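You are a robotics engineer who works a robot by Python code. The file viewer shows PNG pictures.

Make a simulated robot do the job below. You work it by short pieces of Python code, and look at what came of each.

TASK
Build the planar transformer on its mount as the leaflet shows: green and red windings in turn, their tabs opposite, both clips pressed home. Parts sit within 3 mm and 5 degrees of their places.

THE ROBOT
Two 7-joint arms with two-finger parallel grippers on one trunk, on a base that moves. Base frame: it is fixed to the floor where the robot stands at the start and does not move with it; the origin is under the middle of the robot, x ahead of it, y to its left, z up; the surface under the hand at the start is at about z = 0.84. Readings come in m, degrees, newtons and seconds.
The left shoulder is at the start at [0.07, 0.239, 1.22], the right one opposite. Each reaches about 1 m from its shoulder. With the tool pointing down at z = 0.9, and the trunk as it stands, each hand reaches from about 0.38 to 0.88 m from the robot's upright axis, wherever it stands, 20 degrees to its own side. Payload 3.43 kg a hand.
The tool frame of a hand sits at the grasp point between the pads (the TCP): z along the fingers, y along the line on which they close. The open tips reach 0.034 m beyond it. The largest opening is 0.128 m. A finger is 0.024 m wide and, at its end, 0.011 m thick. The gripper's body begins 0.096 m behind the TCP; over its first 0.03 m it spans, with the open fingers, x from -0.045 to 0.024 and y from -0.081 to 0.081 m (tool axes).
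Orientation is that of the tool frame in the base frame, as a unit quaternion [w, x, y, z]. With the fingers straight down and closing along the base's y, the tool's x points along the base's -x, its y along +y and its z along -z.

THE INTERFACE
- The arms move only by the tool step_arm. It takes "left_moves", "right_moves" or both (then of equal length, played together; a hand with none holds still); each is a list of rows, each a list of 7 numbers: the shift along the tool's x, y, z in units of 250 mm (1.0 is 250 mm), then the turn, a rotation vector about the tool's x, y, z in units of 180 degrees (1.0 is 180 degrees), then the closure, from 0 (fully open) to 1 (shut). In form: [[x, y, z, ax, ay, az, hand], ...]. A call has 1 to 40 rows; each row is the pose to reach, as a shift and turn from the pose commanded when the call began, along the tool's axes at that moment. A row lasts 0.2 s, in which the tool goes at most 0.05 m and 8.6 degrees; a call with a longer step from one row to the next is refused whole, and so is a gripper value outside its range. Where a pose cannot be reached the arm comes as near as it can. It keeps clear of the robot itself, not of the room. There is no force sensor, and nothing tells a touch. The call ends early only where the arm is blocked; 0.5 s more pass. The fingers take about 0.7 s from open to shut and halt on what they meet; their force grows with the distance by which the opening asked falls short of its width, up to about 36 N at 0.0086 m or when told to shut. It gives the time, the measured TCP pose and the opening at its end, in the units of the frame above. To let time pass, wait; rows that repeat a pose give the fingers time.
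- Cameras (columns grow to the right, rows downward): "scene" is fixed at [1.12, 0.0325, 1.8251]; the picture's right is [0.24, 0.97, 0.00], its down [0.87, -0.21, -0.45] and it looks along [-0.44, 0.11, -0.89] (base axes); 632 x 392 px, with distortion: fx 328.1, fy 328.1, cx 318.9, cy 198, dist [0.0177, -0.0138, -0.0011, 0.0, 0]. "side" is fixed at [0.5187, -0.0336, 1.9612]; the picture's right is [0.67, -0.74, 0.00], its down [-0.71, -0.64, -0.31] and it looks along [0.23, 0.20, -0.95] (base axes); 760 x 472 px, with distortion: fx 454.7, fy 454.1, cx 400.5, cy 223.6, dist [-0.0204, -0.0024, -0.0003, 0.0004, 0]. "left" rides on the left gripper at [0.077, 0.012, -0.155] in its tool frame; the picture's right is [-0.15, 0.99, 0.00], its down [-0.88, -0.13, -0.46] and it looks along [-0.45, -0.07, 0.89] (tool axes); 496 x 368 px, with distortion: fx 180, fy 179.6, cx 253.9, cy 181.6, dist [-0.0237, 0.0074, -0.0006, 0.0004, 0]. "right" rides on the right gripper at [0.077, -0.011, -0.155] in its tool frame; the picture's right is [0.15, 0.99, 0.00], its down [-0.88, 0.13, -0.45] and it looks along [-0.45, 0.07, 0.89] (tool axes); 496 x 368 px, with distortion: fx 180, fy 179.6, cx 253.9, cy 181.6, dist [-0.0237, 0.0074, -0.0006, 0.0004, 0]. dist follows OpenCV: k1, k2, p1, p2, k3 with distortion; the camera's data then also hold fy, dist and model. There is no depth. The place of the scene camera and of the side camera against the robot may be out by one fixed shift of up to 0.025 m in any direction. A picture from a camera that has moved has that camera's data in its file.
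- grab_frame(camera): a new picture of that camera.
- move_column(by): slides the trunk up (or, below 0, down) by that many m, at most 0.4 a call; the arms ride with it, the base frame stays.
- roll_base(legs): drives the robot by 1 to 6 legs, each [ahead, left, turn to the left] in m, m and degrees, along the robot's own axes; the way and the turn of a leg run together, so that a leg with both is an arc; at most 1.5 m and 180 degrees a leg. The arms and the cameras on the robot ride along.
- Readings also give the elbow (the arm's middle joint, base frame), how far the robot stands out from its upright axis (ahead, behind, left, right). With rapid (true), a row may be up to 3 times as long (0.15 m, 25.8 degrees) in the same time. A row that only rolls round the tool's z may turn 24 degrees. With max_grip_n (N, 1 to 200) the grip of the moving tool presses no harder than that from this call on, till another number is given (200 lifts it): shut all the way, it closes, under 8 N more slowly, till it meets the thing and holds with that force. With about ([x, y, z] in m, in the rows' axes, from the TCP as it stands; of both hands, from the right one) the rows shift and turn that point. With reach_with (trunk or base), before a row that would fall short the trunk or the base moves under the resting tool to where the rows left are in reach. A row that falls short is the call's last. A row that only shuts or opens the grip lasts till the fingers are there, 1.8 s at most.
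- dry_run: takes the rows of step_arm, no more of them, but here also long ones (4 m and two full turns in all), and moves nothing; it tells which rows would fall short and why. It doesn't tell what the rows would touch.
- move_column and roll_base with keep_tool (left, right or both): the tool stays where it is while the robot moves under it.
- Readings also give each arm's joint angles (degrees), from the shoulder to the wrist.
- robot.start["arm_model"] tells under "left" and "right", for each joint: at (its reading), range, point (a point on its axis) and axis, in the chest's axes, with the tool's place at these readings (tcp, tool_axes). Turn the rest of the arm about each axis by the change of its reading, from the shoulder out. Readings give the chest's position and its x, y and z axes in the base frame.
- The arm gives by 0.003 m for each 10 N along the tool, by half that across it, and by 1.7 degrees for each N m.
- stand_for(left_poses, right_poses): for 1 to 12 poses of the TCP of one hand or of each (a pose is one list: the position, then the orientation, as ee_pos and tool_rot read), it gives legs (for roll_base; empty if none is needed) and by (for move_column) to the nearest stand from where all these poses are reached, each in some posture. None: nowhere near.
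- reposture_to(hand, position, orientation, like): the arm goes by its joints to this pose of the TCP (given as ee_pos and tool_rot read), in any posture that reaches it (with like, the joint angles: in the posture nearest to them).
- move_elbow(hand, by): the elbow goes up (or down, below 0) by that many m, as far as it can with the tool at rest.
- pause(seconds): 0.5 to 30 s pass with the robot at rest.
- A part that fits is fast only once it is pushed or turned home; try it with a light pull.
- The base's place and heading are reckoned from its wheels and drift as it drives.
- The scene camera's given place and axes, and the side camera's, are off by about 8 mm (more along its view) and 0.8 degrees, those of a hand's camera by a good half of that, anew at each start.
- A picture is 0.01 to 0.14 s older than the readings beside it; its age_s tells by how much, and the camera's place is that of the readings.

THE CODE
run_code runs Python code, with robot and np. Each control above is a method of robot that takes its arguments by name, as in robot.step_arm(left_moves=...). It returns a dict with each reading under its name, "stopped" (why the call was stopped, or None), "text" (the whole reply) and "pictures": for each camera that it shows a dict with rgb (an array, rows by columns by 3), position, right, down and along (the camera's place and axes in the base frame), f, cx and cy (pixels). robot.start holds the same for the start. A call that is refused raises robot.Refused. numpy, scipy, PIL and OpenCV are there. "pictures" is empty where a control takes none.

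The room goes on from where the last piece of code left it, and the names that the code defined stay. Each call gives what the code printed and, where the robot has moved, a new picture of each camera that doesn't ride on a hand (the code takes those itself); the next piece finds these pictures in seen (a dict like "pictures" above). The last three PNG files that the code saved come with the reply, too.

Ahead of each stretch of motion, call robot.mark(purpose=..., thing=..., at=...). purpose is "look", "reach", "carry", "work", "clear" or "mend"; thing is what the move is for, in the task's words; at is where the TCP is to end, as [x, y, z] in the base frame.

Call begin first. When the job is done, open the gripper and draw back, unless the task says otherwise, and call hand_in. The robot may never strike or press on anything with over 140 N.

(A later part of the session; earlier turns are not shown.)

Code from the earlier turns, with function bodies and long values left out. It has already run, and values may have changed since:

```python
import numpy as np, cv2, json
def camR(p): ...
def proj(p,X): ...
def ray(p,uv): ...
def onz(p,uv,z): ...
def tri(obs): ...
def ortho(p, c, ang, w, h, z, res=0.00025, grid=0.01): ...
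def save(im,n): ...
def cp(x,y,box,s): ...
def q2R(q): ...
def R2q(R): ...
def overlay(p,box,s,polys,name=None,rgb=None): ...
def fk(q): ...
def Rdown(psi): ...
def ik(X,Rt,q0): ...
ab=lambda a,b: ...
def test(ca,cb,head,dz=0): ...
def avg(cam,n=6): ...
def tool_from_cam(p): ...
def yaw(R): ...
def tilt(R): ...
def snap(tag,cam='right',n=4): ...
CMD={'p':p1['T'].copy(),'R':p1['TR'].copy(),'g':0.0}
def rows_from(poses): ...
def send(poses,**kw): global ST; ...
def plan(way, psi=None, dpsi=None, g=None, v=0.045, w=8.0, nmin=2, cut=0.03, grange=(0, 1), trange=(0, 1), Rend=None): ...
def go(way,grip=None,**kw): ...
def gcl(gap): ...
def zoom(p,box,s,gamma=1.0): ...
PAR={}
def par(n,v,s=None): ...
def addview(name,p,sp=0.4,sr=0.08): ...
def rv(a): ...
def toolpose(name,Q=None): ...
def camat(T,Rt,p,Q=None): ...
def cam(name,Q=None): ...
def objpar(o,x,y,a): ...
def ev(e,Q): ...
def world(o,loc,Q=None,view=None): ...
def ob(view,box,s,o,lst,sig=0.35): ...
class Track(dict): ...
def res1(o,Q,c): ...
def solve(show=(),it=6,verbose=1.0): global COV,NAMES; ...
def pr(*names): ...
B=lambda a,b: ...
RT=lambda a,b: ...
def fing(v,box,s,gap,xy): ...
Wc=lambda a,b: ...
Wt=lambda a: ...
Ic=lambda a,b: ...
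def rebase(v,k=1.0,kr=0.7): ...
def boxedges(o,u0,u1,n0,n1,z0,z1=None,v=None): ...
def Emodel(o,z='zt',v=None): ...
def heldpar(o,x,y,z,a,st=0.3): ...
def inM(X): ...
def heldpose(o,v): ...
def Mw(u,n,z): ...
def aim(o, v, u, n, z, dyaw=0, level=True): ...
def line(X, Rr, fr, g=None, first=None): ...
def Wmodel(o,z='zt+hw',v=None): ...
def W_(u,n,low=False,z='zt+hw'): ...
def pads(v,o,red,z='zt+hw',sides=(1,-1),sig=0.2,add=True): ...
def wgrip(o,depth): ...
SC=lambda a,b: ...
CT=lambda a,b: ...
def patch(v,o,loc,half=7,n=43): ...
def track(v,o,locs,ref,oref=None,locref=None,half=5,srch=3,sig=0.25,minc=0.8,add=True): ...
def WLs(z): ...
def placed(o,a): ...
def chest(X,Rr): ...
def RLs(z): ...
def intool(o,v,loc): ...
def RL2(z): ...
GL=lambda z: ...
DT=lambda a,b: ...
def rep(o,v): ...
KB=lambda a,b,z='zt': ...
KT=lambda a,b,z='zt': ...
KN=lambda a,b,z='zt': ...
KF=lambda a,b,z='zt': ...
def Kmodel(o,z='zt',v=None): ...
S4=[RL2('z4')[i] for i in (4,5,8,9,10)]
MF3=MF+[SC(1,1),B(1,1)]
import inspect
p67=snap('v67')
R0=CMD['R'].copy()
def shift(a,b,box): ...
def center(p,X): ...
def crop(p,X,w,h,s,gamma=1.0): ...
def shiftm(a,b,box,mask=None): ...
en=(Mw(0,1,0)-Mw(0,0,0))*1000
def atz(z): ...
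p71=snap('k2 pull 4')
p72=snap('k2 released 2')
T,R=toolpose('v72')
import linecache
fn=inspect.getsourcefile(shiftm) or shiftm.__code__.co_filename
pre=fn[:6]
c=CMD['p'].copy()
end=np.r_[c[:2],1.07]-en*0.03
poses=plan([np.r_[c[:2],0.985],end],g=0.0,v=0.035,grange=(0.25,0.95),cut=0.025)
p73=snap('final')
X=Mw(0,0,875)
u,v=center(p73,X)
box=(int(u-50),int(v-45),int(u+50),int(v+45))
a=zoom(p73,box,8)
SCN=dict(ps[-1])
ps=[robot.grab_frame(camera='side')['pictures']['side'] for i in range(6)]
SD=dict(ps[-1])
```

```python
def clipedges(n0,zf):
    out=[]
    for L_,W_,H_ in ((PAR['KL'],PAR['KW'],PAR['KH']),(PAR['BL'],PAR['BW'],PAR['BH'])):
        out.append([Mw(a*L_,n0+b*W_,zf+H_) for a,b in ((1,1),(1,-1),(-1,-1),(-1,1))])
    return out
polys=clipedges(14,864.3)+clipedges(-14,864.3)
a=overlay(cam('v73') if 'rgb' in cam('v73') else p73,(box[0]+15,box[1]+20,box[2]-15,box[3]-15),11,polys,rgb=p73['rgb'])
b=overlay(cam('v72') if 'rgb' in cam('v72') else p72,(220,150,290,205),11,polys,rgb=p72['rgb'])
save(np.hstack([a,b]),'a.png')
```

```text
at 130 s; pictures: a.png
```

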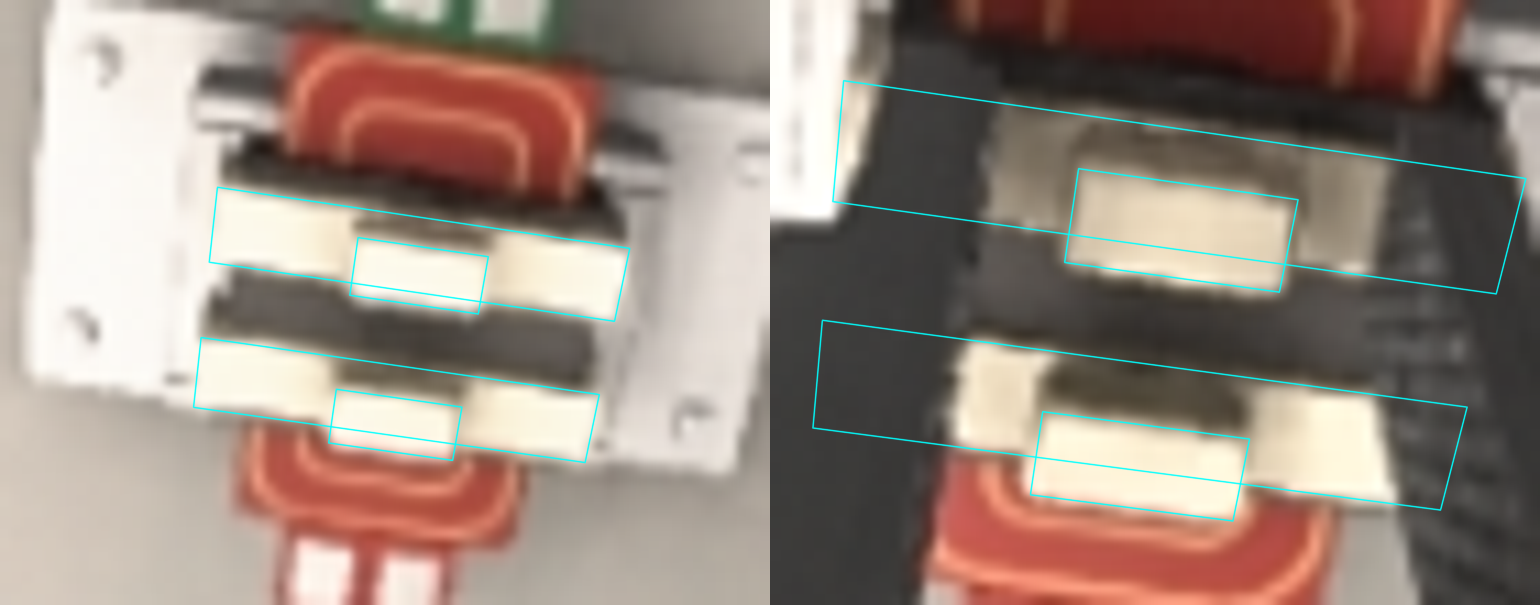

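Request:
hand_in()

```text
Handed in.
```

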